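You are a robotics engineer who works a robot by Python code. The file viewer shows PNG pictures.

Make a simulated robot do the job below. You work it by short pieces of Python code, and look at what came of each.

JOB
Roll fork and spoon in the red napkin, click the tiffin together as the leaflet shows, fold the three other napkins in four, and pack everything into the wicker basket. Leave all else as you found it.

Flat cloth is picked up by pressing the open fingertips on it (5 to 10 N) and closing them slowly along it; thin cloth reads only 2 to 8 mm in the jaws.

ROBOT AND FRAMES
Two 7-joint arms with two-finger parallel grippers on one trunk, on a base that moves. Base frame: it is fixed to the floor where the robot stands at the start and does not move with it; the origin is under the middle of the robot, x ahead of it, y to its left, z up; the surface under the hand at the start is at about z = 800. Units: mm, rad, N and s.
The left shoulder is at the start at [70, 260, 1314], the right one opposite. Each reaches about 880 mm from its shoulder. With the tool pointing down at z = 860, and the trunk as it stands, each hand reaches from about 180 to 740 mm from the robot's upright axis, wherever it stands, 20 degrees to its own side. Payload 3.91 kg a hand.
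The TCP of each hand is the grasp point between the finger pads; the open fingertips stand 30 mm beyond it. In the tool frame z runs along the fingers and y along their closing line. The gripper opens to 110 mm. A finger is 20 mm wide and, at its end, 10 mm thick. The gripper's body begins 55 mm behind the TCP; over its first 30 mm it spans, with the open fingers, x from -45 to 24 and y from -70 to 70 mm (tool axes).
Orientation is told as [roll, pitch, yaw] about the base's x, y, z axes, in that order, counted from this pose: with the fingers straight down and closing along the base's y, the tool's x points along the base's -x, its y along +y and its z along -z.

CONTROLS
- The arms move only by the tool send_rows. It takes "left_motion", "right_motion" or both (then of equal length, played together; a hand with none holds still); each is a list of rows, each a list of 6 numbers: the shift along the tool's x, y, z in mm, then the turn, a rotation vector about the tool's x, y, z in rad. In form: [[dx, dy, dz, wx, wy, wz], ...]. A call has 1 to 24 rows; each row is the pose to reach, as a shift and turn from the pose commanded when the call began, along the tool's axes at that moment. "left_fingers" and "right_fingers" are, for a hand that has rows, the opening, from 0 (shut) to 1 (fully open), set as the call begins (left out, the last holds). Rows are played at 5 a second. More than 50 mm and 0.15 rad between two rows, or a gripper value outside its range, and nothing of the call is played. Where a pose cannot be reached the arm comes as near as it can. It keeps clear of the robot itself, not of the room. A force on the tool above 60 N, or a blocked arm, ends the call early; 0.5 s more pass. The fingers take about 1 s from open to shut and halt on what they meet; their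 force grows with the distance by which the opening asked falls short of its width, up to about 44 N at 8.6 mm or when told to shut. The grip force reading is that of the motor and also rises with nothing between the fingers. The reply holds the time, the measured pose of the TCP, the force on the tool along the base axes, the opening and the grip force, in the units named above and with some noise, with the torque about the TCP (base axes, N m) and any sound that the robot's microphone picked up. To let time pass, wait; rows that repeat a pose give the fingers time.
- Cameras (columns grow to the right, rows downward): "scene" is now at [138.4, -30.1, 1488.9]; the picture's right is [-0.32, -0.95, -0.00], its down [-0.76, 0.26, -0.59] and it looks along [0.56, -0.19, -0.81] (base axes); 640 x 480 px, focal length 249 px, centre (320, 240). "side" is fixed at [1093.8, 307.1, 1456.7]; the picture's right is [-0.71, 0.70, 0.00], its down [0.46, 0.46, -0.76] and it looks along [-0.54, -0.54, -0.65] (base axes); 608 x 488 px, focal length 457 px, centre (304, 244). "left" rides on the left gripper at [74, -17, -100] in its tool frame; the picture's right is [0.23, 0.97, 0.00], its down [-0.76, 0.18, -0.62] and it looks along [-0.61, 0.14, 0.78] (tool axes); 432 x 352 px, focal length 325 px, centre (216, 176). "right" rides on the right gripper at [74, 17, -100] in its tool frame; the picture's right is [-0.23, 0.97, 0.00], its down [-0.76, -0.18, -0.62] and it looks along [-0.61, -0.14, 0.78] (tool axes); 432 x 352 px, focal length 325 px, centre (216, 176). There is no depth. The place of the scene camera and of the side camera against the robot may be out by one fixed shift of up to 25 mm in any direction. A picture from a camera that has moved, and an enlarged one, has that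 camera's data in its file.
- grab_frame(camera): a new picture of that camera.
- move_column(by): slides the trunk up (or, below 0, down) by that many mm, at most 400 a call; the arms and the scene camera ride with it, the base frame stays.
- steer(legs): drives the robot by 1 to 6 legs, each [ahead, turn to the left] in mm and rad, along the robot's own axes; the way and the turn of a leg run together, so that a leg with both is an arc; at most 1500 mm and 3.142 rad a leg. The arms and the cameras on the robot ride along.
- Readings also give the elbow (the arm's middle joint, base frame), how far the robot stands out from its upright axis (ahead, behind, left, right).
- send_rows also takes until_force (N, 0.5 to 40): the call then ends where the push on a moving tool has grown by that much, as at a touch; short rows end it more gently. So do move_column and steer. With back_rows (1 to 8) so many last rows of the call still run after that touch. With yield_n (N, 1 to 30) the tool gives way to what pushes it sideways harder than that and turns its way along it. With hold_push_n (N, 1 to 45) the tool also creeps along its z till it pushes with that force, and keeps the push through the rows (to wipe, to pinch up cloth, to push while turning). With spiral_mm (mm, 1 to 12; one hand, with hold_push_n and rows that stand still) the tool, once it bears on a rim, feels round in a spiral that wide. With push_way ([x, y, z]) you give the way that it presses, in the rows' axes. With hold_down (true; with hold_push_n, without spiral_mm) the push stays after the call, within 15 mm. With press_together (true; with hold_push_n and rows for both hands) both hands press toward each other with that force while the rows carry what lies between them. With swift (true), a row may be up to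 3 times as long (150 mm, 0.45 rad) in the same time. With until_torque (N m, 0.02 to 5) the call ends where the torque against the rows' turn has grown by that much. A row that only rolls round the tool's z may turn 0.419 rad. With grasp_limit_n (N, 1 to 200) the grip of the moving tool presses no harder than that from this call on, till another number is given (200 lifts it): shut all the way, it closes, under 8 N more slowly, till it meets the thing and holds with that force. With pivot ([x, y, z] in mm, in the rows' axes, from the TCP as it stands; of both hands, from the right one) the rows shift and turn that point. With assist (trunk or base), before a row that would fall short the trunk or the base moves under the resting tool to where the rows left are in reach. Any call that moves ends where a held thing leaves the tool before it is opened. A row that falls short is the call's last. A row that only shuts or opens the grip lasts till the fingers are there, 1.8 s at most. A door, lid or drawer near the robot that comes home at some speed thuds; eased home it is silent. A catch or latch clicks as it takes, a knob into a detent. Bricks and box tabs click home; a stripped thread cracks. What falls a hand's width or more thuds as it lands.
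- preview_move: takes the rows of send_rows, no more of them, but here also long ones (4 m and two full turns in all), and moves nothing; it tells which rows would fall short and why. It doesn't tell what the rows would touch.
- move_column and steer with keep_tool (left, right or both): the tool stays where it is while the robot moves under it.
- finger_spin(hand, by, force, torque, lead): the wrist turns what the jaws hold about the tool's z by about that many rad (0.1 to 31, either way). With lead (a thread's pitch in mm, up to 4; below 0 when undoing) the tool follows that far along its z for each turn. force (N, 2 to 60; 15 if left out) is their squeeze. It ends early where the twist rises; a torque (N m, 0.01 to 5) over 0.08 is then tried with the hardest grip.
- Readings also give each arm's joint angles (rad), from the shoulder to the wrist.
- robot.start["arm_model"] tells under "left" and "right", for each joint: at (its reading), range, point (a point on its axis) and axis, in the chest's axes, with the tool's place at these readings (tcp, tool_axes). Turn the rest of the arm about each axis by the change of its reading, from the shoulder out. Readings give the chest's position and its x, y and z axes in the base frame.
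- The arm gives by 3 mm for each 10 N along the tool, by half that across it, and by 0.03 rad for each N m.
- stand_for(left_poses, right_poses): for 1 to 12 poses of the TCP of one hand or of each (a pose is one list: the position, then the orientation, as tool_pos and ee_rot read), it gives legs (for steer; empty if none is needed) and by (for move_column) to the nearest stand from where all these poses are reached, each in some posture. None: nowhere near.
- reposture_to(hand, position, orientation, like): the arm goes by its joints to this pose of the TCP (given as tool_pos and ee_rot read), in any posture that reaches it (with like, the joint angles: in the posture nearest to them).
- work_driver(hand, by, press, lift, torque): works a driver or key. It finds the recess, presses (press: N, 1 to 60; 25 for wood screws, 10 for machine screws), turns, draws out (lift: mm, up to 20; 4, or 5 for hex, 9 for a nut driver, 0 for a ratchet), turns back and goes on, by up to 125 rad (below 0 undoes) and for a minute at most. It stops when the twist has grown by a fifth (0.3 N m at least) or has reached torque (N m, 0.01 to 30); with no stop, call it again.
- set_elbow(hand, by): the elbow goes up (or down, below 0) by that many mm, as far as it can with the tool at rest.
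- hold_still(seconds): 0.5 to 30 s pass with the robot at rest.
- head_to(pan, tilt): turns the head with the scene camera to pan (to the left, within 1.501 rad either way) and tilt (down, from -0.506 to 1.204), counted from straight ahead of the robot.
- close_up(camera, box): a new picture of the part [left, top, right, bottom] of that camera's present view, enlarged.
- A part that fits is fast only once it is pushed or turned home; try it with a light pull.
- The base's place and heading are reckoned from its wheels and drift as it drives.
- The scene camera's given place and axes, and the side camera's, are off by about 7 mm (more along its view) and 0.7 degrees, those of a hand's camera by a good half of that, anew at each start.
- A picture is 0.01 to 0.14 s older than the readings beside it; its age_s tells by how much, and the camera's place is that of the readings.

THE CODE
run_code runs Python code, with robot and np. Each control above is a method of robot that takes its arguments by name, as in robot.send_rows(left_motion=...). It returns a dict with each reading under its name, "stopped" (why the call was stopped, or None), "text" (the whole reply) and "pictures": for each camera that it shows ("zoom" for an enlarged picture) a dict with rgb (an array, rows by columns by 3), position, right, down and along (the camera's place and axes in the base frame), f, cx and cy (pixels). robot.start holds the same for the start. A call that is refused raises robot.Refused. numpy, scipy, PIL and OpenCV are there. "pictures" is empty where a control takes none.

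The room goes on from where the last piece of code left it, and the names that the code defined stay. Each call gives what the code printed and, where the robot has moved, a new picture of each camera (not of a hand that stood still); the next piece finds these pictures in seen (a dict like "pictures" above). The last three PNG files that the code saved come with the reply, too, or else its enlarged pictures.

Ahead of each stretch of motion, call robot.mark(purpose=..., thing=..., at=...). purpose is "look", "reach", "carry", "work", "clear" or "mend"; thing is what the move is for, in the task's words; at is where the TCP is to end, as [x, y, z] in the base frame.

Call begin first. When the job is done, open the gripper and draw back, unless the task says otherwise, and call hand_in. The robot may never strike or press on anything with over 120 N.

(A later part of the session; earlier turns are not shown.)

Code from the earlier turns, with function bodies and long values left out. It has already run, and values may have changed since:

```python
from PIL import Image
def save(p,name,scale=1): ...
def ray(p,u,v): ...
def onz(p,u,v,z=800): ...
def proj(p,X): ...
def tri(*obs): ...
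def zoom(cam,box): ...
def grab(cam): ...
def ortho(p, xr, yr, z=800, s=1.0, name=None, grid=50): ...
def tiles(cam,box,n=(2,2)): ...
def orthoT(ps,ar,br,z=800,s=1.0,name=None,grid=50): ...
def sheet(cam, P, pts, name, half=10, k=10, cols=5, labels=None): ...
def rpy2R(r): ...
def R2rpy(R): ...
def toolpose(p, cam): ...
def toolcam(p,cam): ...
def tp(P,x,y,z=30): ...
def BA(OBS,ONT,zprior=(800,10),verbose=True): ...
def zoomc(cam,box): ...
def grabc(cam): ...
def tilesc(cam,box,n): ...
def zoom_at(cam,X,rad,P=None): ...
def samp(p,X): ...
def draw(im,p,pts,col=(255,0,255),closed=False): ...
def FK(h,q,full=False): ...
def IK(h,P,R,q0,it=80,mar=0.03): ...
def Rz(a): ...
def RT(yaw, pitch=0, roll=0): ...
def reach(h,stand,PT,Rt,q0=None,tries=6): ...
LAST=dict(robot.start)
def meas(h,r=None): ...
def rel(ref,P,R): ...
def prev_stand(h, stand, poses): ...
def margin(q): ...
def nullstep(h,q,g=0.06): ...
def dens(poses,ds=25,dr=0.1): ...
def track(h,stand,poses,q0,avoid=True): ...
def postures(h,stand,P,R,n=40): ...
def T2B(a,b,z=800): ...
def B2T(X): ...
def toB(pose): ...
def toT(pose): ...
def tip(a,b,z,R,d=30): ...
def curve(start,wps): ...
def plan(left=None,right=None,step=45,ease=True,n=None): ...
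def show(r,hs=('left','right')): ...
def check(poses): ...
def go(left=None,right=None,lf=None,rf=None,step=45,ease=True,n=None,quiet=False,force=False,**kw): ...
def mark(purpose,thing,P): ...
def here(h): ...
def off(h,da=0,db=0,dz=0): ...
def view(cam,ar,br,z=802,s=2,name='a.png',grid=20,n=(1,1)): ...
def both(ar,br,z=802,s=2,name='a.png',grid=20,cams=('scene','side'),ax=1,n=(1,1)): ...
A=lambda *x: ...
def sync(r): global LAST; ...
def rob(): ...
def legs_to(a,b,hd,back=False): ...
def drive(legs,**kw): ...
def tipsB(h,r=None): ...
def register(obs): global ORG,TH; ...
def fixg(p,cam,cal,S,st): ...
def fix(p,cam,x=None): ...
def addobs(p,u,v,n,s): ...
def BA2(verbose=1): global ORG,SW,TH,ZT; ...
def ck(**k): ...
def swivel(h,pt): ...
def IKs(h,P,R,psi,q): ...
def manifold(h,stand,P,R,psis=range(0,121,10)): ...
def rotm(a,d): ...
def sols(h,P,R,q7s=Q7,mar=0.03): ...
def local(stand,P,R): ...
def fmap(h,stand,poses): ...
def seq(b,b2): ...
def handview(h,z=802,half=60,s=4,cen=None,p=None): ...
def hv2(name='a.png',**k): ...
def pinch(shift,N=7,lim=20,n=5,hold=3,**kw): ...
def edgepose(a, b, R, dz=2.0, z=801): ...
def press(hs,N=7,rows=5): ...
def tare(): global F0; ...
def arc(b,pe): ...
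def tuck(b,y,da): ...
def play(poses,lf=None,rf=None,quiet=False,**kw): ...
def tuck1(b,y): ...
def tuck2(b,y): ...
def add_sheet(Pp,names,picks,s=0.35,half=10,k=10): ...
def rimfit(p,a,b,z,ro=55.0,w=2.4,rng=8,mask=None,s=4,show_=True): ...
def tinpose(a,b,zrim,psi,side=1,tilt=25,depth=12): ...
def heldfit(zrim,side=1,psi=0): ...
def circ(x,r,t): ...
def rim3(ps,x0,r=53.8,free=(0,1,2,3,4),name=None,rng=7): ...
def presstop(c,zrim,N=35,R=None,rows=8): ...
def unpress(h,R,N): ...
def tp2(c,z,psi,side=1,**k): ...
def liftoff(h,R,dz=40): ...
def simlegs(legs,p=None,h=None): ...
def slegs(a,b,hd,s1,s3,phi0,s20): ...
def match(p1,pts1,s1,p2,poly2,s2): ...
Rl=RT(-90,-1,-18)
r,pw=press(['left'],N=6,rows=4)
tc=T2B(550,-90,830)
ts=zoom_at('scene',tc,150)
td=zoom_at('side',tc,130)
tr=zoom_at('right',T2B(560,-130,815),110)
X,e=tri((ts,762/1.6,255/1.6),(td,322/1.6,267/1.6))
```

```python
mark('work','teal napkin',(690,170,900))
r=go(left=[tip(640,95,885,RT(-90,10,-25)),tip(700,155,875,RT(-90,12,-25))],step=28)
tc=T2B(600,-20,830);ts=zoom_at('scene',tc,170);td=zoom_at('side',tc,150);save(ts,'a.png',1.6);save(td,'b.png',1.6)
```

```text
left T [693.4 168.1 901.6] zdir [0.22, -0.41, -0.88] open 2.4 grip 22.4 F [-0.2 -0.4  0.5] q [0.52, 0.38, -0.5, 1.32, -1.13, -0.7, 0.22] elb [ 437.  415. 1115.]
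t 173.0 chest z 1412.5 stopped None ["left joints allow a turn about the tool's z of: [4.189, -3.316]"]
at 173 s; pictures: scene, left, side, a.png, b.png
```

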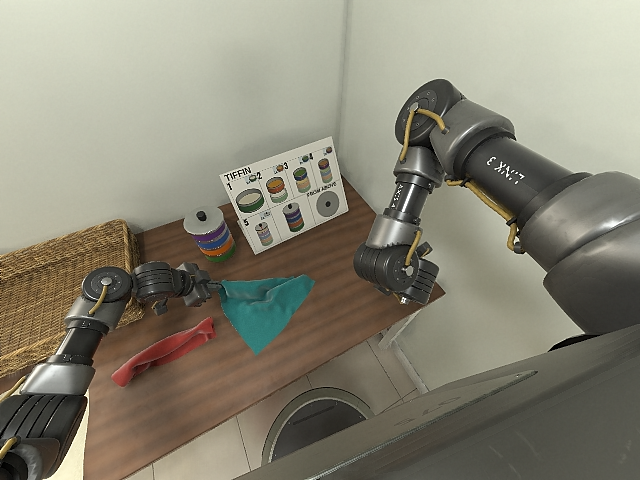

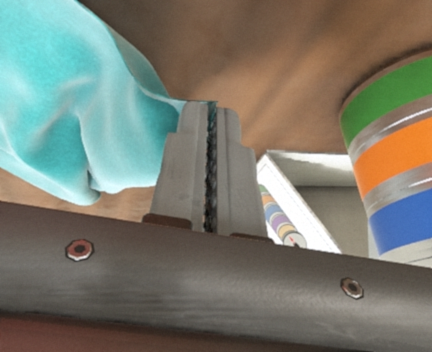

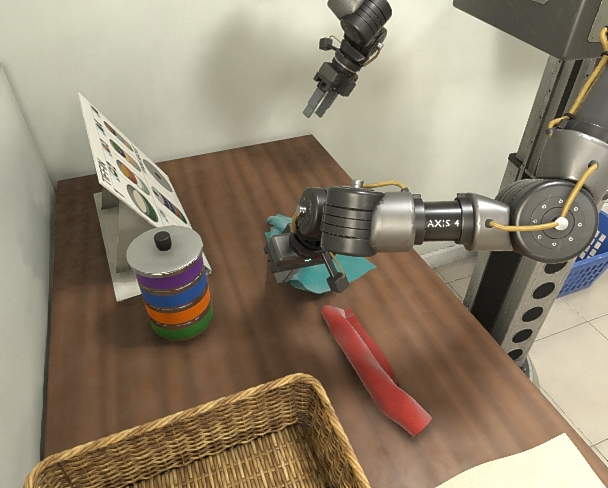

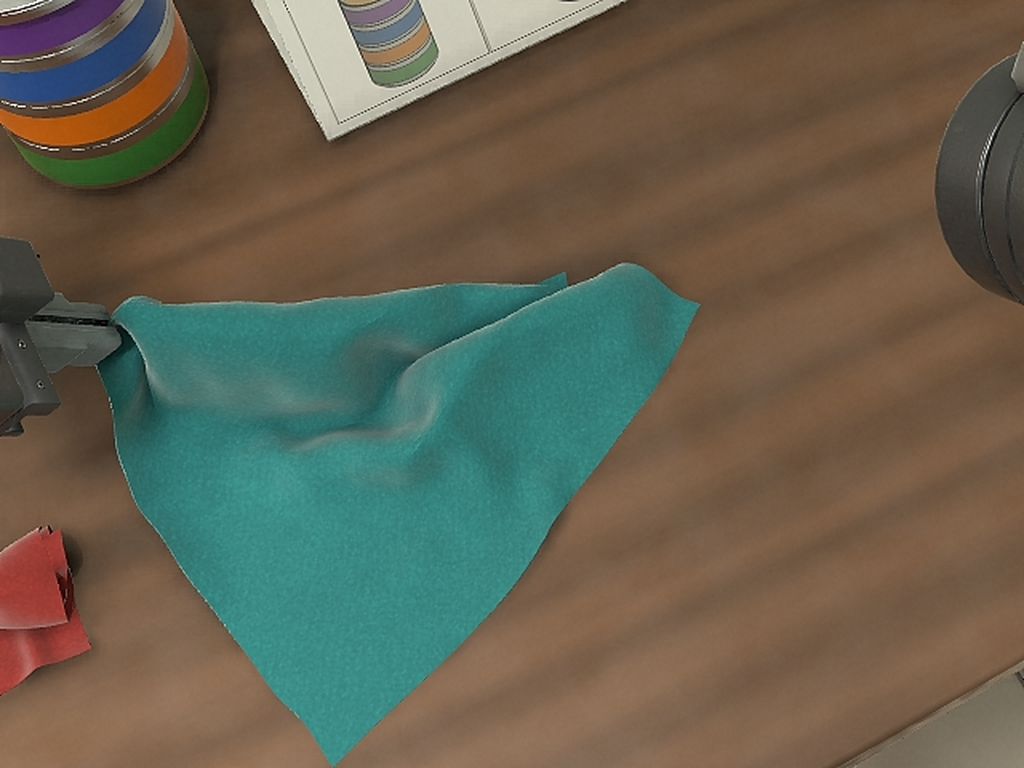

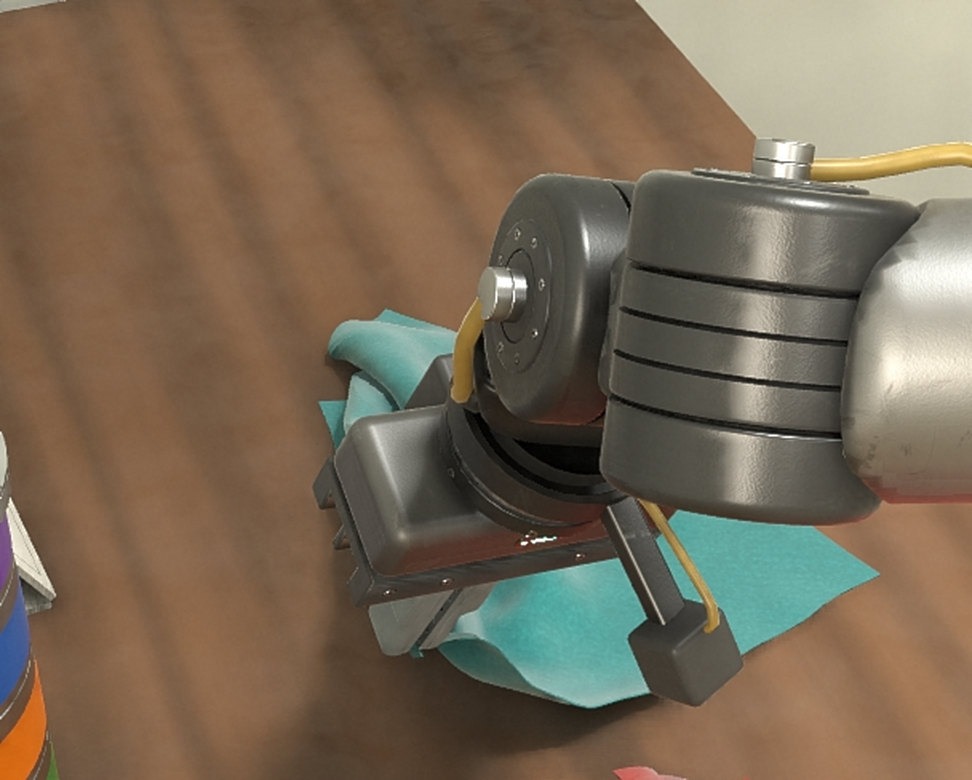

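```python
st=(112.9,73.7,-8.6,1413)
for rl,pitch in((45,0),(45,30),(65,0),(65,30),(30,45)):
    print('roll',rl,'pitch',pitch);fmap('left',st,[tip(a_,155,1120,RT(-90,pitch,-rl)) for a_ in(480,530,580)]);fmap('right',st,[tip(a_,-120,1120,RT(90,pitch,rl)) for a_ in(480,530,580)])
view('scene',(420,760),(-220,220),z=802,s=2.5,name='b.png');
```

```text
roll 45 pitch 0
                      -3        -2        -1        0         1         2         3
 480  176 1141 p   0 |                                           O                 |
 530  176 1141 p   0 |                                                             |
 580  176 1141 p   0 |                                          dO                 |
                      -3        -2        -1        0         1         2         3
 480 -141 1141 p   0 |                                         O                   |
 530 -141 1141 p   0 |                                        OO                   |
 580 -141 1141 p   0 |                                      dOOOO                  |
roll 45 pitch 30
                      -3        -2        -1        0         1         2         3
 465  173 1138 p  30 |                                                             |
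 515  173 1138 p  30 |                                                             |
 565  173 1138 p  30 |                                        OOd                  |
                      -3        -2        -1        0         1         2         3
 465 -138 1138 p  30 |                                                             |
 515 -138 1138 p  30 |                                                             |
 565 -138 1138 p  30 |                                       dO                    |
roll 65 pitch 0
                      -3        -2        -1        0         1         2         3
 480  182 1133 p   0 |                                                             |
 530  182 1133 p   0 |                                       dO                    |
 580  182 1133 p   0 |                                       dOO                   |
                      -3        -2        -1        0         1         2         3
 480 -147 1133 p   0 |                                      dO                     |
 530 -147 1133 p   0 |                                     ddOO                    |
 580 -147 1133 p   0 |                                    ddOOOOO                  |
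roll 65 pitch 30
                      -3        -2        -1        0         1         2         3
 465  179 1131 p  30 |                                                             |
 515  179 1131 p  30 |                                   Odd                       |
 565  179 1131 p  30 |                                     O                       |
                      -3        -2        -1        0         1         2         3
 465 -144 1131 p  30 |                                     O                       |
 515 -144 1131 p  30 |                                      O                      |
 565 -144 1131 p  30 |                                     ddO                     |
roll 30 pitch 45
                      -3        -2        -1        0         1         2         3
 459  166 1138 p  45 |                                                             |
 509  166 1138 p  45 |                                                             |
 559  166 1138 p  45 |                                                             |
                      -3        -2        -1        0         1         2         3
 459 -131 1138 p  45 |                                                             |
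 509 -131 1138 p  45 |                                                             |
 559 -131 1138 p  45 |         d                             Od                    |
at 173 s; pictures: b.png
```

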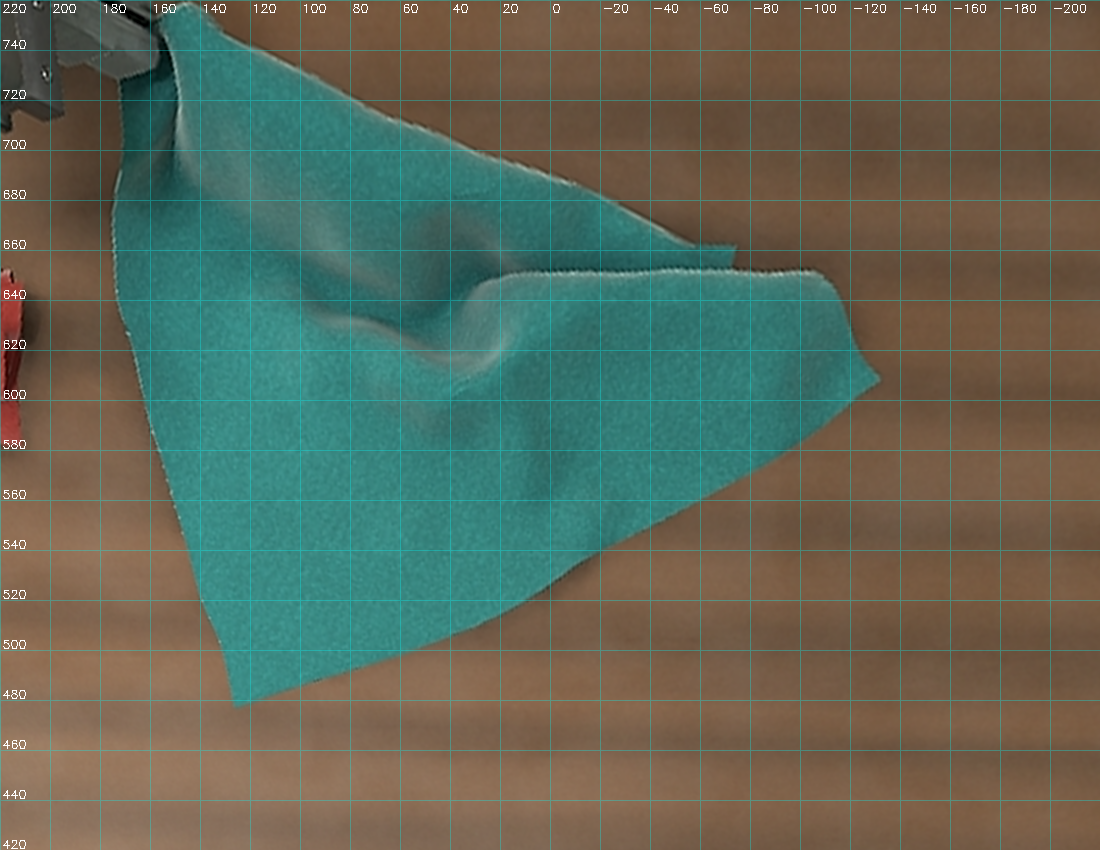

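```python
def cornerR(h,bear,lean=0,tilt=0):
    # closing line along the bearing of the corner's inward diagonal; tilt>0 lowers the outer finger
    return Rz(np.radians(bear))@RT(-90 if h=='left' else 90,tilt,(-lean if h=='left' else lean))
def cornerpose(h,c,bear,dz,inner=30,op=38,lean=0,tilt=1):
    d=A(np.cos(np.radians(bear)),np.sin(np.radians(bear)));m=A(*c)+d*(inner-op/2)
    return edgepose(m[0],m[1],cornerR(h,bear,lean,tilt),dz)
C4=(477,126);C3=(609,-132)
mark('clear','teal napkin',(690,170,850))
go(left=[tip(700,158,825,RT(-90,10,-20))],quiet=True)
go(left=[off('left',0,3,3)],lf=38,n=2,quiet=True)
Lw=[tip(670,165,865,RT(-95,8,-15)),tip(560,140,870,RT(-110,6,-5)),cornerpose('left',C4,-28,25)]
Rw=[tip(540,-190,930,RT(150,20)),cornerpose('right',C3,79,45),cornerpose('right',C3,79,25)]
print(check(plan(left=Lw+[cornerpose('left',C4,-28,2)],right=Rw+[cornerpose('right',C3,79,2)])))
```

```text
every row is in reach
at 175 s; pictures: scene, left, side
```

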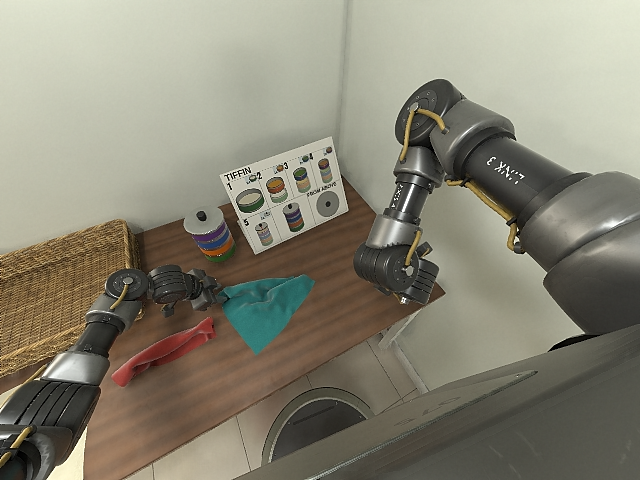

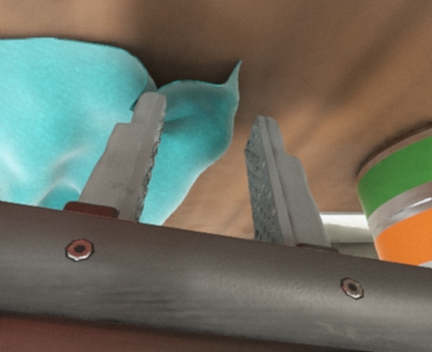

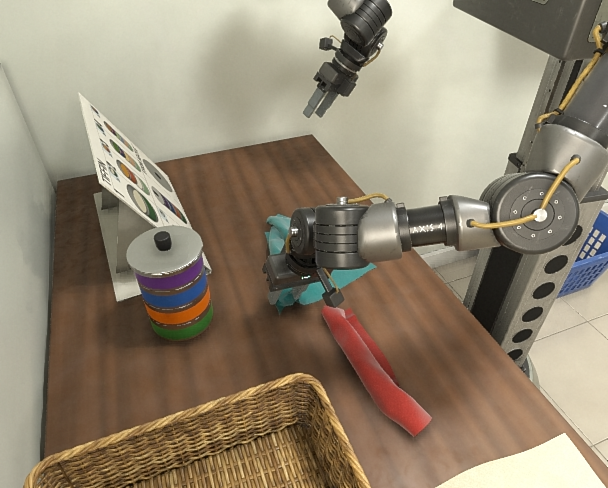

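```python
mark('reach','teal napkin',(487,121,832))
r=go(left=Lw,right=Rw,lf=38,rf=38);print(r['stands out'])
hv2()
```

```text
left T [485.9 120.2 855.6] zdir [0.02, -0.01, -1.0] open 38.4 grip 0.0 F [-0.2  0.1  0.3] q [0.87, 0.28, -1.64, 1.63, -1.31, -0.71, 0.94] elb [ 512.  353. 1170.]
right T [ 610.4 -121.   856.4] zdir [0.01, 0.02, -1.0] open 38.2 grip 0.1 F [-0.6 -0.2  0.1] q [1.24, 0.11, -2.14, 1.12, -0.87, -0.06, -0.44] elb [ 488. -261. 1272.]
t 177.2 chest z 1412.3 stopped None ["left joints allow a turn about the tool's z of: [4.363, -2.094]", "right joints allow a turn about the tool's z of: [6.283, -2.793]"]
[620.0, 280.0, 400.0, 360.0]
at 177 s; pictures: scene, right, left, side, a.png
```

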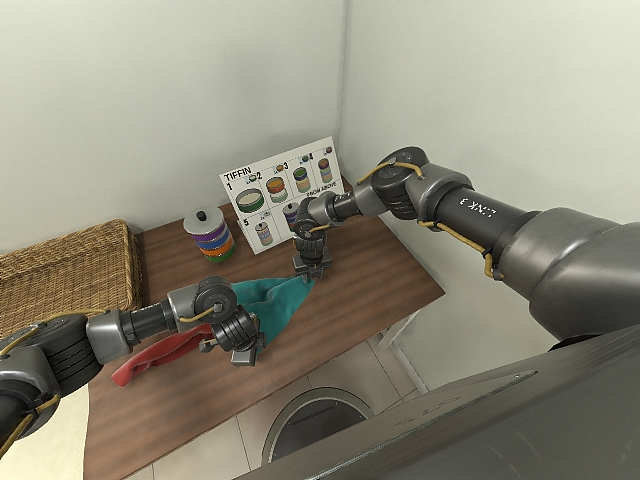

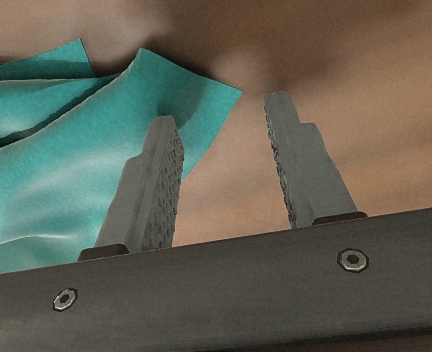

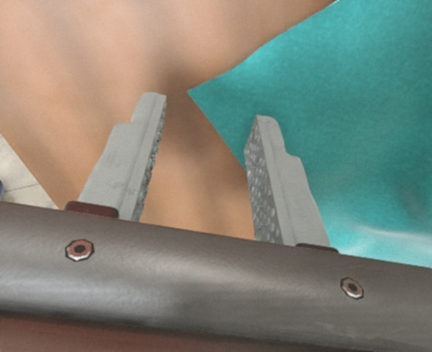

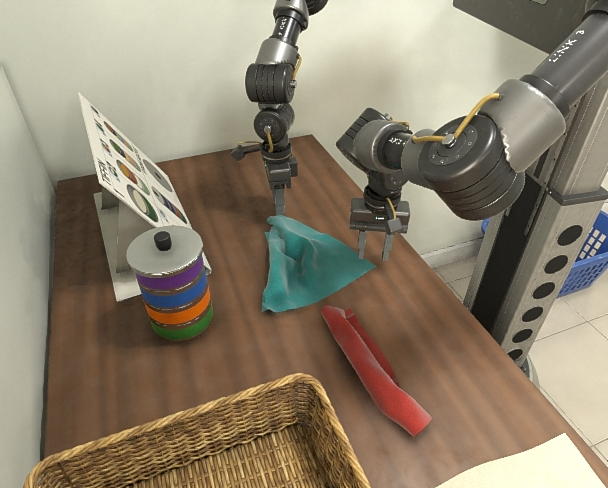

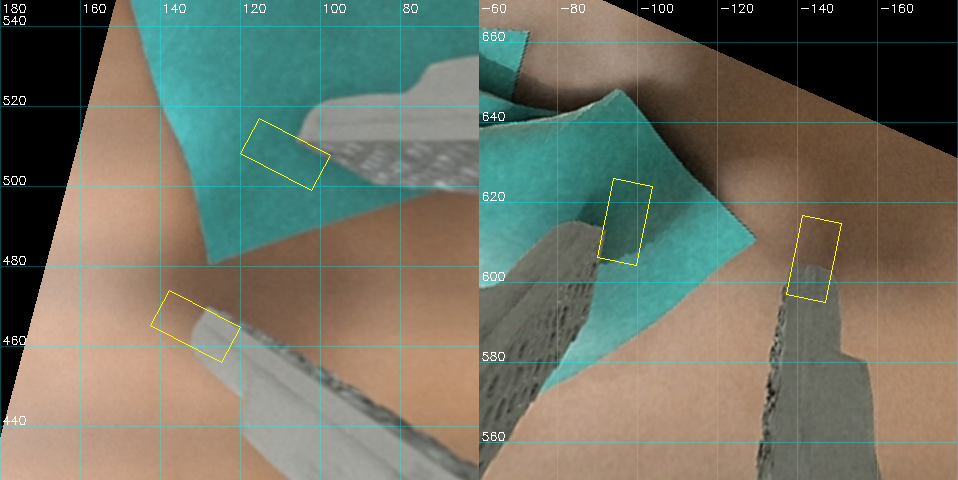

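```python
C4=(480.5,127.5);C3=(610.5,-129.5);tare()
go(left=[cornerpose('left',C4,-28,1.5)],right=[cornerpose('right',C3,81,1.5)],step=14,quiet=True)
mark('work','teal napkin',(507,113,831))
r,pw=press(['left','right'],N=7,rows=4)
dv=lambda b_,s_:(s_*np.cos(np.radians(b_)),s_*np.sin(np.radians(b_)))
r=pinch({'left':dv(-28,17),'right':dv(81,17)},N=7,n=12,hold=4,push_way=pw)
a=zoomc('left',[120,20,320,180]);b=zoomc('right',[110,20,310,180]);Image.fromarray(np.hstack([a['rgb'],b['rgb']])).save('b.png')
```

```text
left T [490.  122.7 830.9] zdir [0.02, -0.01, -1.0] open 38.2 grip 0.0 F [0.7 1.4 5.8] q [0.83, 0.28, -1.65, 1.54, -1.21, -0.71, 0.82] elb [ 503.  355. 1161.]
right T [ 612.7 -119.   830.9] zdir [0.01, 0.02, -1.0] open 38.0 grip 0.0 F [-0.9 -1.3  7.7] q [1.18, 0.07, -2.17, 1.0, -0.83, -0.02, -0.52] elb [ 483. -245. 1252.]
t 179.1 chest z 1412.4 stopped None ["left joints allow a turn about the tool's z of: [4.189, -2.443]", "right joints allow a turn about the tool's z of: [6.109, -2.793]"]
{'left': [-0.0, -0.07, 0.03], 'right': [0.16, -0.19, -0.02]}
left T [504.5 114.5 831.3] zdir [0.02, -0.01, -1.0] open 1.6 grip 22.3 F [-1.8  1.1  7.8] q [0.85, 0.26, -1.64, 1.48, -1.2, -0.68, 0.78] elb [ 508.  347. 1165.]
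right T [ 615.4 -103.3  831.3] zdir [0.01, 0.02, -1.0] open 1.6 grip 22.8 F [-0.9 -1.7  7. ] q [1.18, 0.02, -2.17, 0.96, -0.84, -0.01, -0.51] elb [ 485. -229. 1250.]
t 182.5 chest z 1412.3 stopped None ["left joints allow a turn about the tool's z of: [4.189, -2.443]", "right joints allow a turn about the tool's z of: [5.934, -2.793]"]
at 183 s; pictures: scene, right, left, side, b.png
```

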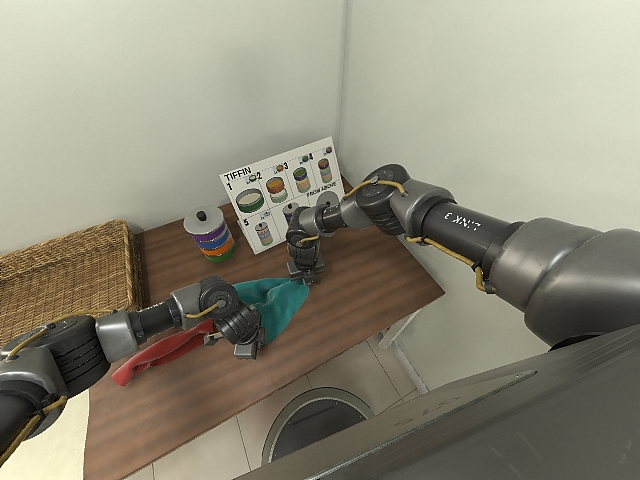

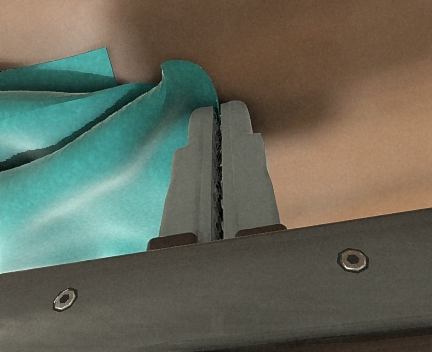

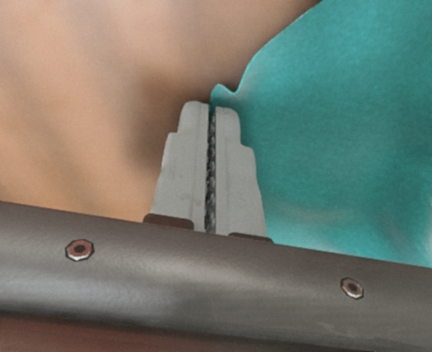

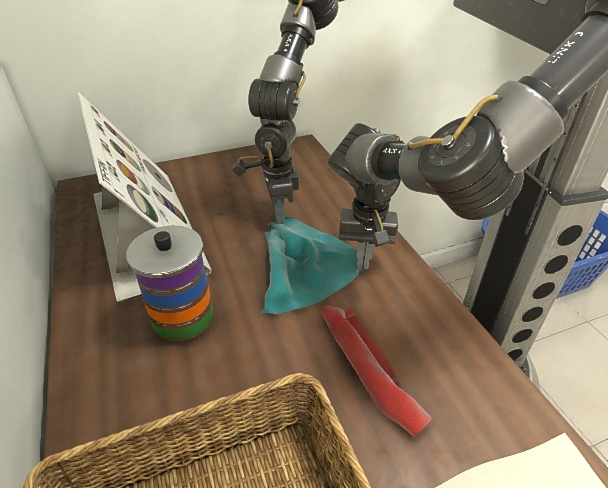

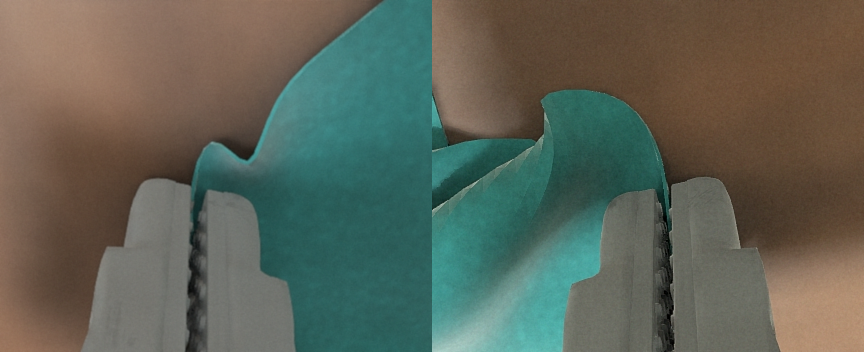

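```python
def hang(rl,pt,a_=675):
    return ([tip(520,118,850,Rz(np.radians(-22))@RT(-90,5,-4)),tip(610,130,960,Rz(np.radians(-8))@RT(-90,pt*.6,-rl*.6)),tip(a_,135,1100,RT(-90,pt,-rl))],
            [tip(618,-104,850,Rz(np.radians(65))@RT(90,3,4)),tip(650,-112,960,Rz(np.radians(25))@RT(90,pt*.6,rl*.6)),tip(a_,-115,1100,RT(90,pt,rl))])
def lay(b,y,rl,pt): return [tip(675,b,1065,RT(y,pt,rl)),tip(610,b,1000,RT(y,pt,rl)),tip(545,b,935,RT(y,pt,rl)),tip(600,b,890,RT(y,pt*.4,rl)),tip(668,b,815,RT(y,-5,rl))]
for rl,pt in((30,35),(30,25),(40,25),(20,35)):
    Lw,Rw=hang(rl,pt);t=check(plan(left=Lw+lay(135,-90,-rl,pt),right=Rw+lay(-115,90,rl,pt)));print(rl,pt,t[:260])
Lw,Rw=hang(30,35);ps=plan(left=Lw,right=Rw,step=35)
print([round(float(np.linalg.norm((l[0]+30*l[1][:,2])-(r_[0]+30*r_[1][:,2])))) for l,r_ in zip(ps['left'],ps['right'])])
```

```text
30 35 every row is in reach
30 25 every row is in reach
40 25 right hand would fall short: row 23 (row 23: the arm is stretched; short by 7.0 mm and 0.017 rad; the last pose is in reach with the trunk moved by -100.0 mm; with assist the robot looks for a place from which the rows are in reach)
20 35 every row is in reach
[243, 243, 242, 241, 241, 241, 241, 242, 244, 245, 246, 247, 248, 248, 249, 250, 250]
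at 183 s; pictures: scene, side
```

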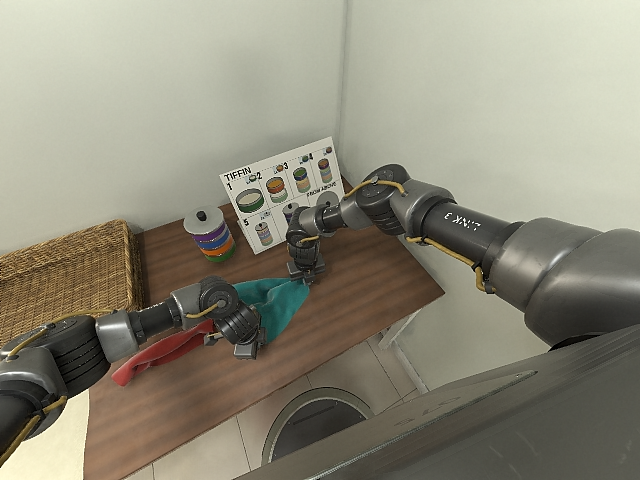

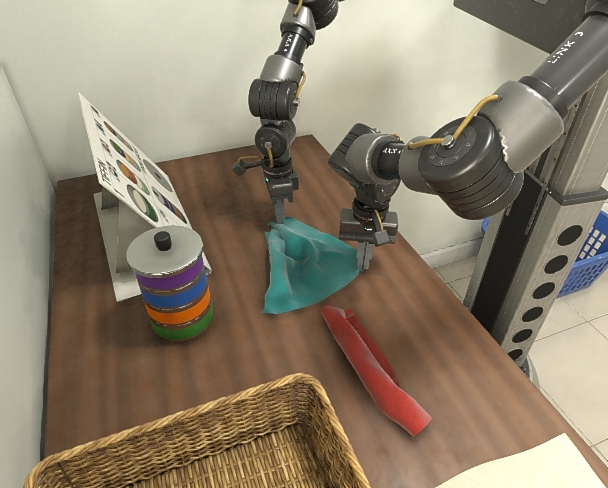

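```python
def elbows(h,stand,poses):
    a,b,hd,zc=stand;M=Rz(np.radians(hd))
    for P_,R_t in poses:
        s=sols(h,*local(stand,P_,R_t));E=np.array([M@FK(h,q,True)[3][3]+[a,b,zc] for q in s]).reshape(-1,3)
        print(P_.round(),'elbow b range',(E[:,1].min().round(),E[:,1].max().round()) if len(E) else None)
for rl in(30,15):
    Lw,Rw=hang(rl,35);print(rl);elbows('right',st,Rw+lay(-115,90,rl,35))
Psd=grabc('side');Psc=grabc('scene')
print('wall corner',B2T(onz(Psc,350,0,1500)),[B2T(onz(Psc,u,v,0)) for u,v in[(378,345),(420,393)]])
save(zoomc('scene',[340,270,470,400]),'a.png')
```

```text
30
[ 619. -106.  880.] elbow b range (np.float64(-270.0), np.float64(-98.0))
[ 644. -124.  987.] elbow b range (np.float64(-398.0), np.float64(-91.0))
[ 658. -127. 1121.] elbow b range (np.float64(-453.0), np.float64(-89.0))
[ 658. -127. 1086.] elbow b range (np.float64(-451.0), np.float64(-88.0))
[ 593. -127. 1021.] elbow b range (np.float64(-464.0), np.float64(-290.0))
[ 528. -127.  956.] elbow b range (np.float64(-469.0), np.float64(-194.0))
[ 593. -130.  915.] elbow b range (np.float64(-421.0), np.float64(-326.0))
[ 671. -130.  841.] elbow b range (np.float64(-240.0), np.float64(-172.0))
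15
[ 619. -106.  880.] elbow b range (np.float64(-270.0), np.float64(-98.0))
[ 642. -121.  988.] elbow b range (np.float64(-386.0), np.float64(-92.0))
[ 658. -121. 1124.] elbow b range (np.float64(-411.0), np.float64(-84.0))
[ 658. -121. 1089.] elbow b range (np.float64(-412.0), np.float64(-84.0))
[ 593. -121. 1024.] elbow b range (np.float64(-428.0), np.float64(-72.0))
[ 528. -121.  959.] elbow b range (np.float64(-442.0), np.float64(-70.0))
[ 593. -123.  918.] elbow b range (np.float64(-388.0), np.float64(-99.0))
[ 671. -123.  844.] elbow b range (np.float64(-212.0), np.float64(-135.0))
wall corner [ 611.6 -193.7 1500. ] [array([ 424.5, -447.1,    0. ]), array([ 117.1, -503.1,    0. ])]
at 183 s; pictures: a.png
```

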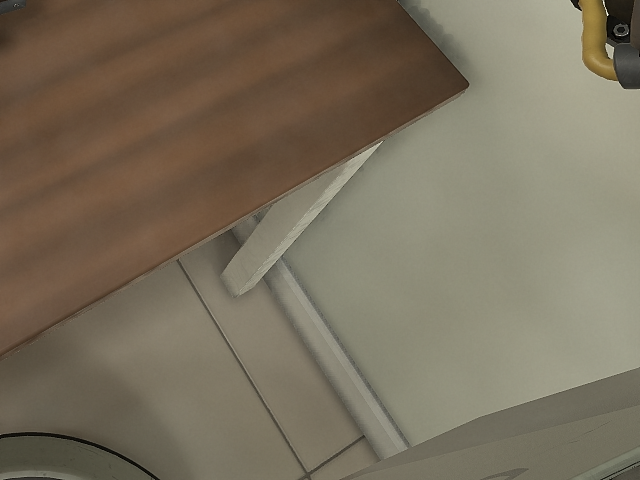

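```python
zw=zoomc('scene',[340,270,470,400]);print([B2T(onz(zw,u,v,0)) for u,v in[(232,232),(378,457)]])
for hd,rl,pt in((-8.6,0,35),(-8.6,-10,35),(6,15,35),(6,0,35),(12,15,35)):
    stn=(112.9,73.7,hd,1413);print(hd,rl,pt);Lw,Rw=hang(rl,pt)
    P_=[(p+A(0,12,0),R_) for p,R_ in Rw[1:]+lay(-115,90,rl,pt)];elbows('right',stn,P_)
```

```text
[array([ 473.6, -506. ,    0. ]), array([ 112.5, -503.9,    0. ])]
-8.6 0 35
[ 640. -105.  988.] elbow b range (np.float64(-358.0), np.float64(-103.0))
[ 658. -103. 1125.] elbow b range (np.float64(-333.0), np.float64(-94.0))
[ 658. -103. 1090.] elbow b range (np.float64(-337.0), np.float64(-96.0))
[ 593. -103. 1025.] elbow b range (np.float64(-341.0), np.float64(-172.0))
[ 528. -103.  960.] elbow b range (np.float64(-361.0), np.float64(-52.0))
[ 593. -103.  919.] elbow b range (np.float64(-323.0), np.float64(-170.0))
[ 671. -103.  845.] elbow b range (np.float64(-181.0), np.float64(-108.0))
-8.6 -10 35
[ 639. -102.  988.] elbow b range (np.float64(-342.0), np.float64(-139.0))
[ 658.  -99. 1124.] elbow b range (np.float64(-305.0), np.float64(-113.0))
[ 658.  -99. 1089.] elbow b range (np.float64(-298.0), np.float64(-138.0))
[ 593.  -99. 1024.] elbow b range (np.float64(-332.0), np.float64(-174.0))
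[528. -99. 959.] elbow b range (np.float64(-366.0), np.float64(-80.0))
[593. -98. 919.] elbow b range (np.float64(-274.0), np.float64(-187.0))
[671. -98. 844.] elbow b range (np.float64(-156.0), np.float64(-104.0))
6 15 35
[ 642. -109.  988.] elbow b range (np.float64(-401.0), np.float64(-52.0))
[ 658. -109. 1124.] elbow b range (np.float64(-395.0), np.float64(-61.0))
[ 658. -109. 1089.] elbow b range (np.float64(-411.0), np.float64(-86.0))
[ 593. -109. 1024.] elbow b range (np.float64(-425.0), np.float64(-85.0))
[ 528. -109.  959.] elbow b range (np.float64(-442.0), np.float64(-64.0))
[ 593. -111.  918.] elbow b range (np.float64(-400.0), np.float64(-53.0))
[ 671. -111.  844.] elbow b range (np.float64(-281.0), np.float64(-73.0))
6 0 35
[ 640. -105.  988.] elbow b range (np.float64(-376.0), np.float64(-51.0))
[ 658. -103. 1125.] elbow b range (np.float64(-347.0), np.float64(-72.0))
[ 658. -103. 1090.] elbow b range (np.float64(-340.0), np.float64(-110.0))
[ 593. -103. 1025.] elbow b range (np.float64(-367.0), np.float64(-100.0))
[ 528. -103.  960.] elbow b range (np.float64(-407.0), np.float64(-119.0))
[ 593. -103.  919.] elbow b range (np.float64(-338.0), np.float64(-109.0))
[ 671. -103.  845.] elbow b range (np.float64(-231.0), np.float64(-37.0))
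12 15 35
[ 642. -109.  988.] elbow b range (np.float64(-406.0), np.float64(-5.0))
[ 658. -109. 1124.] elbow b range None
[ 658. -109. 1089.] elbow b range (np.float64(-397.0), np.float64(-120.0))
[ 593. -109. 1024.] elbow b range (np.float64(-117.0), np.float64(-117.0))
[ 528. -109.  959.] elbow b range (np.float64(-439.0), np.float64(-98.0))
[ 593. -111.  918.] elbow b range (np.float64(-405.0), np.float64(9.0))
[ 671. -111.  844.] elbow b range (np.float64(-300.0), np.float64(-47.0))
at 183 s; pictures: 572_zoom.png
```

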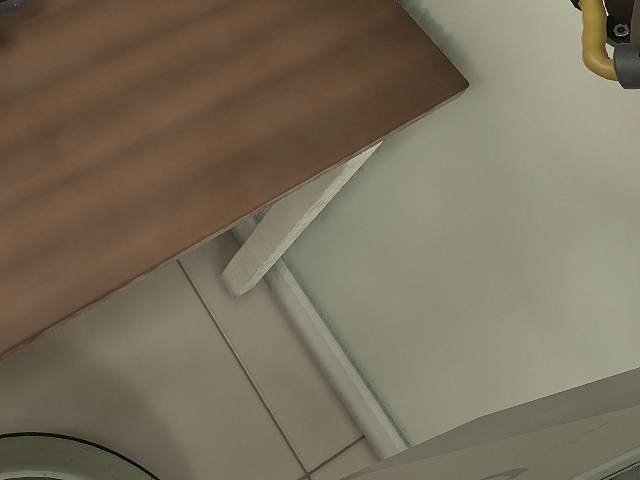

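```python
show(LAST); print(rob(), here('left')[0], here('right')[0])
save(grabc('scene'),'b.png',2); save(grabc('side'),'c.png',2)
both((380,800),(-250,260),s=1.6,name='a.png')
```

```text
left T [504.5 114.5 831.3] zdir [0.02, -0.01, -1.0] open 1.6 grip 22.3 F [-1.8  1.1  7.8] q [0.85, 0.26, -1.64, 1.48, -1.2, -0.68, 0.78] elb [ 508.  347. 1165.]
right T [ 615.4 -103.3  831.3] zdir [0.01, 0.02, -1.0] open 1.6 grip 22.8 F [-0.9 -1.7  7. ] q [1.18, 0.02, -2.17, 0.96, -0.84, -0.01, -0.51] elb [ 485. -229. 1250.]
t 182.5 chest z 1412.3 stopped None ["left joints allow a turn about the tool's z of: [4.189, -2.443]", "right joints allow a turn about the tool's z of: [5.934, -2.793]"]
(array([ 111.2,   74.5, 1412.3]), np.float64(-8.636531796534554)) [504.5 114.5 831.3] [ 615.4 -103.3  831.3]
at 183 s; pictures: b.png, c.png, a.png
```

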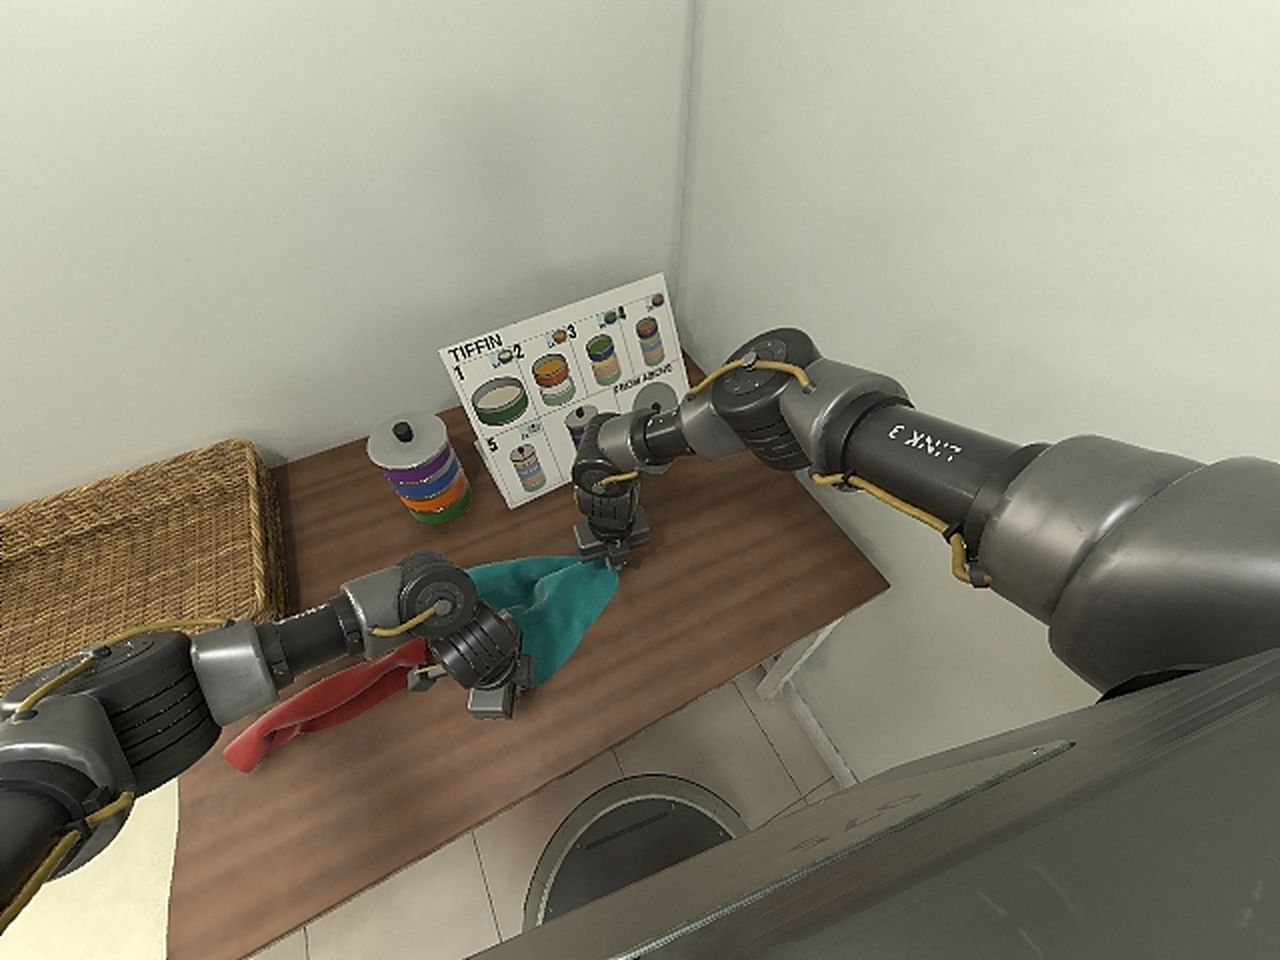

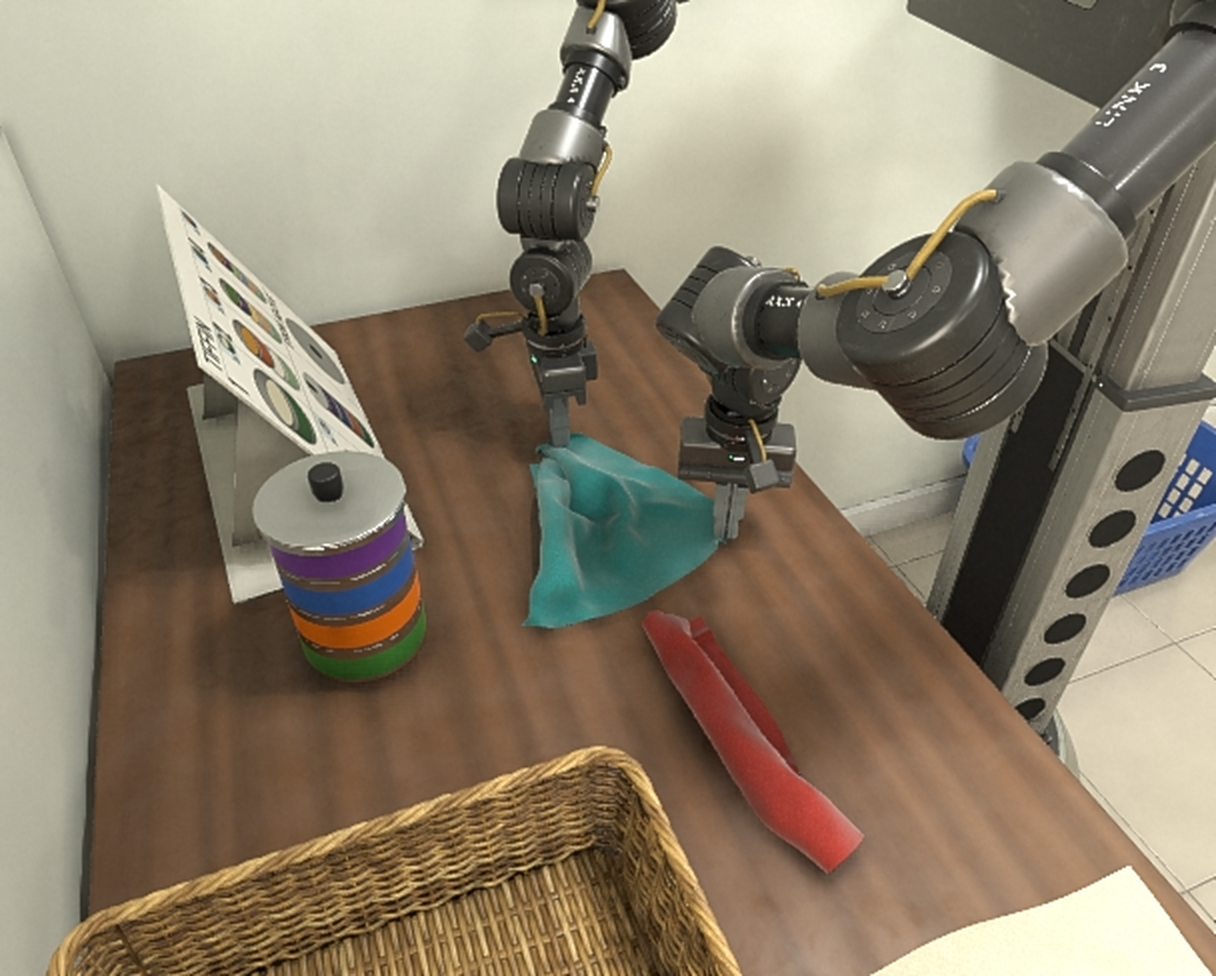

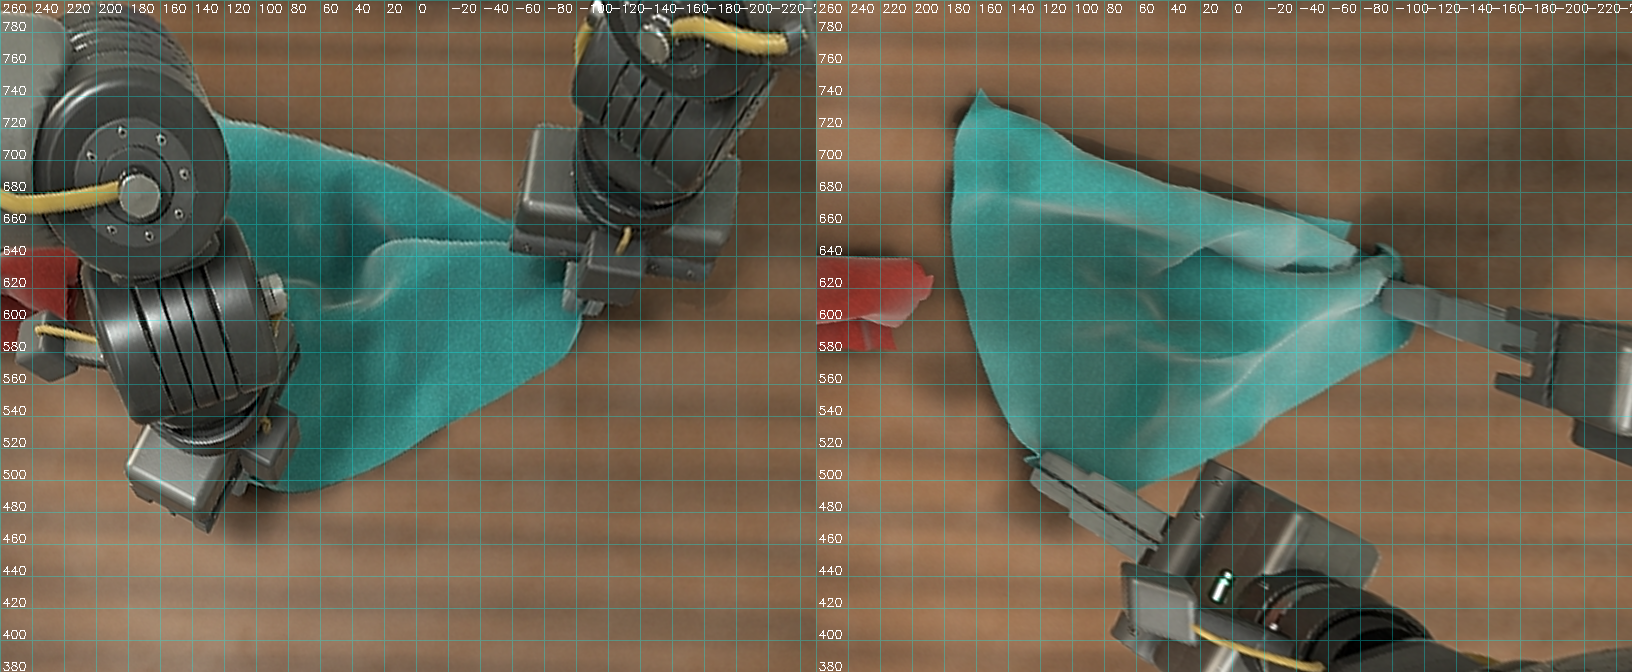

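```python
Lw=[tip(520,119,850,Rz(np.radians(-22))@RT(-90,5,-4)),tip(610,137,960,Rz(np.radians(-8))@RT(-90,20,-12)),tip(675,147,1100,RT(-90,35,-20))]
Rw=[tip(618,-103,850,Rz(np.radians(65))@RT(90,3,0)),tip(650,-103,960,Rz(np.radians(25))@RT(90,20,0)),tip(675,-103,1100,RT(90,35,0))]
print(ck(left=Lw,right=Rw))
print(ck(left=Lw+lay(147,-90,-20,35),right=Rw+lay(-103,90,0,35)))
p,hd=rob();st=(p[0],p[1],hd,p[2])
elbows('right',st,Rw+lay(-103,90,0,35))
fmap('right',st,Rw+lay(-103,90,0,35));fmap('left',st,Lw+lay(147,-90,-20,35))
ps=plan(left=Lw,right=Rw)
print([round(float(np.linalg.norm((l[0]+30*l[1][:,2])-(r[0]+30*r[1][:,2])))) for l,r in zip(ps['left'],ps['right'])])
```

```text
every row is in reach
every row is in reach
[ 617. -104.  880.] elbow b range (np.float64(-278.0), np.float64(-91.0))
[ 641. -107.  988.] elbow b range (np.float64(-356.0), np.float64(-105.0))
[ 658. -103. 1125.] elbow b range (np.float64(-331.0), np.float64(-94.0))
[ 658. -103. 1090.] elbow b range (np.float64(-336.0), np.float64(-96.0))
[ 593. -103. 1025.] elbow b range (np.float64(-340.0), np.float64(-170.0))
[ 528. -103.  960.] elbow b range (np.float64(-358.0), np.float64(-54.0))
[ 593. -103.  919.] elbow b range (np.float64(-323.0), np.float64(-169.0))
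[ 671. -103.  845.] elbow b range (np.float64(-180.0), np.float64(-108.0))
                      -3        -2        -1        0         1         2         3
 617 -104  880 p   1 | dddddddddddddddddddddddOOOOOOOO                      dddddd |
 641 -107  988 p  18 | ddddddddddddddddddd             dOOOOOO                     |
 658 -103 1125 p  35 |            ddddddddddd                     OOO              |
 658 -103 1090 p  35 |           ddddddddddddddd                 OOOO              |
 593 -103 1025 p  35 |            Oddddddddddddddd                OOOO             |
 528 -103  960 p  35 |   ddddddddddddddddddddddddddddddddddddddOOOOOOOO            |
 593 -103  919 p  14 |      ddddddddddddddddddddddd        dOOOOOOO                |
 671 -103  845 p  -5 |        dddddddddddddddd                              ii     |
                      -3        -2        -1        0         1         2         3
 518  122  880 p   3 |       dddddddddddddddddd              OOOOO                 |
 601  144  988 p  18 |          ddddddddd                       OOOO               |
 658  155 1123 p  35 |               dddd                            O             |
 658  155 1088 p  35 |             dddddd                         dOOO             |
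 593  155 1023 p  35 |          ddddddddddddddd                 dOOOO              |
 528  155  958 p  35 |               ddddddddddddOOOOOOOOOOOO                      |
 593  157  917 p  14 |    ddddddddddd                    ddddOOOOO                 |
 671  157  843 p  -5 | ddddddddddddddddddddddddddddddddddOOOOOOOOO         iiiiiii |
[243, 243, 241, 241, 241, 243, 245, 247, 248, 249, 250, 250]
at 183 s; pictures: scene, side
```

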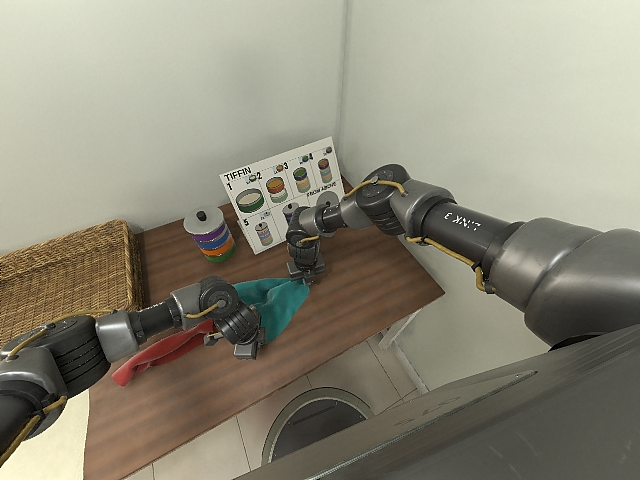

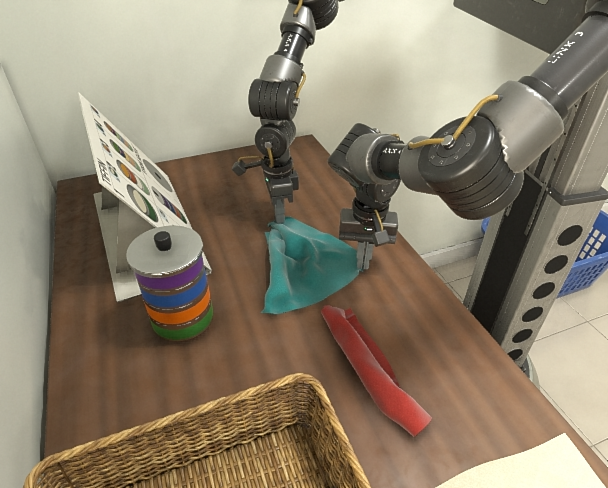

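```python
mark('work','teal napkin',Lw[-1][0])
r=go(left=Lw,right=Rw,step=32)
P=grabc('side');save(P,'b.png',2)
save(grabc('scene'),'c.png',2)
```

```text
left T [ 659.   156.  1120.7] zdir [0.57, -0.28, -0.77] open 1.6 grip 22.4 F [ 0.6 -0.6  1.5] q [1.38, 0.62, -1.58, 2.16, -1.24, -0.84, 1.64] elb [ 566.  466. 1349.]
right T [ 658.2 -102.2 1121.8] zdir [0.57, -0.0, -0.82] open 1.6 grip 22.4 F [-0.6 -0.2 -0.4] q [1.58, 0.3, -1.8, 1.9, -1.26, -0.66, 1.4] elb [ 497. -331. 1407.]
t 187.1 chest z 1411.8 stopped None ["left joints allow a turn about the tool's z of: [4.712, -1.396]", "right joints allow a turn about the tool's z of: [1.571, -4.538]"]
at 189 s; pictures: scene, right, left, side, b.png, c.png
```

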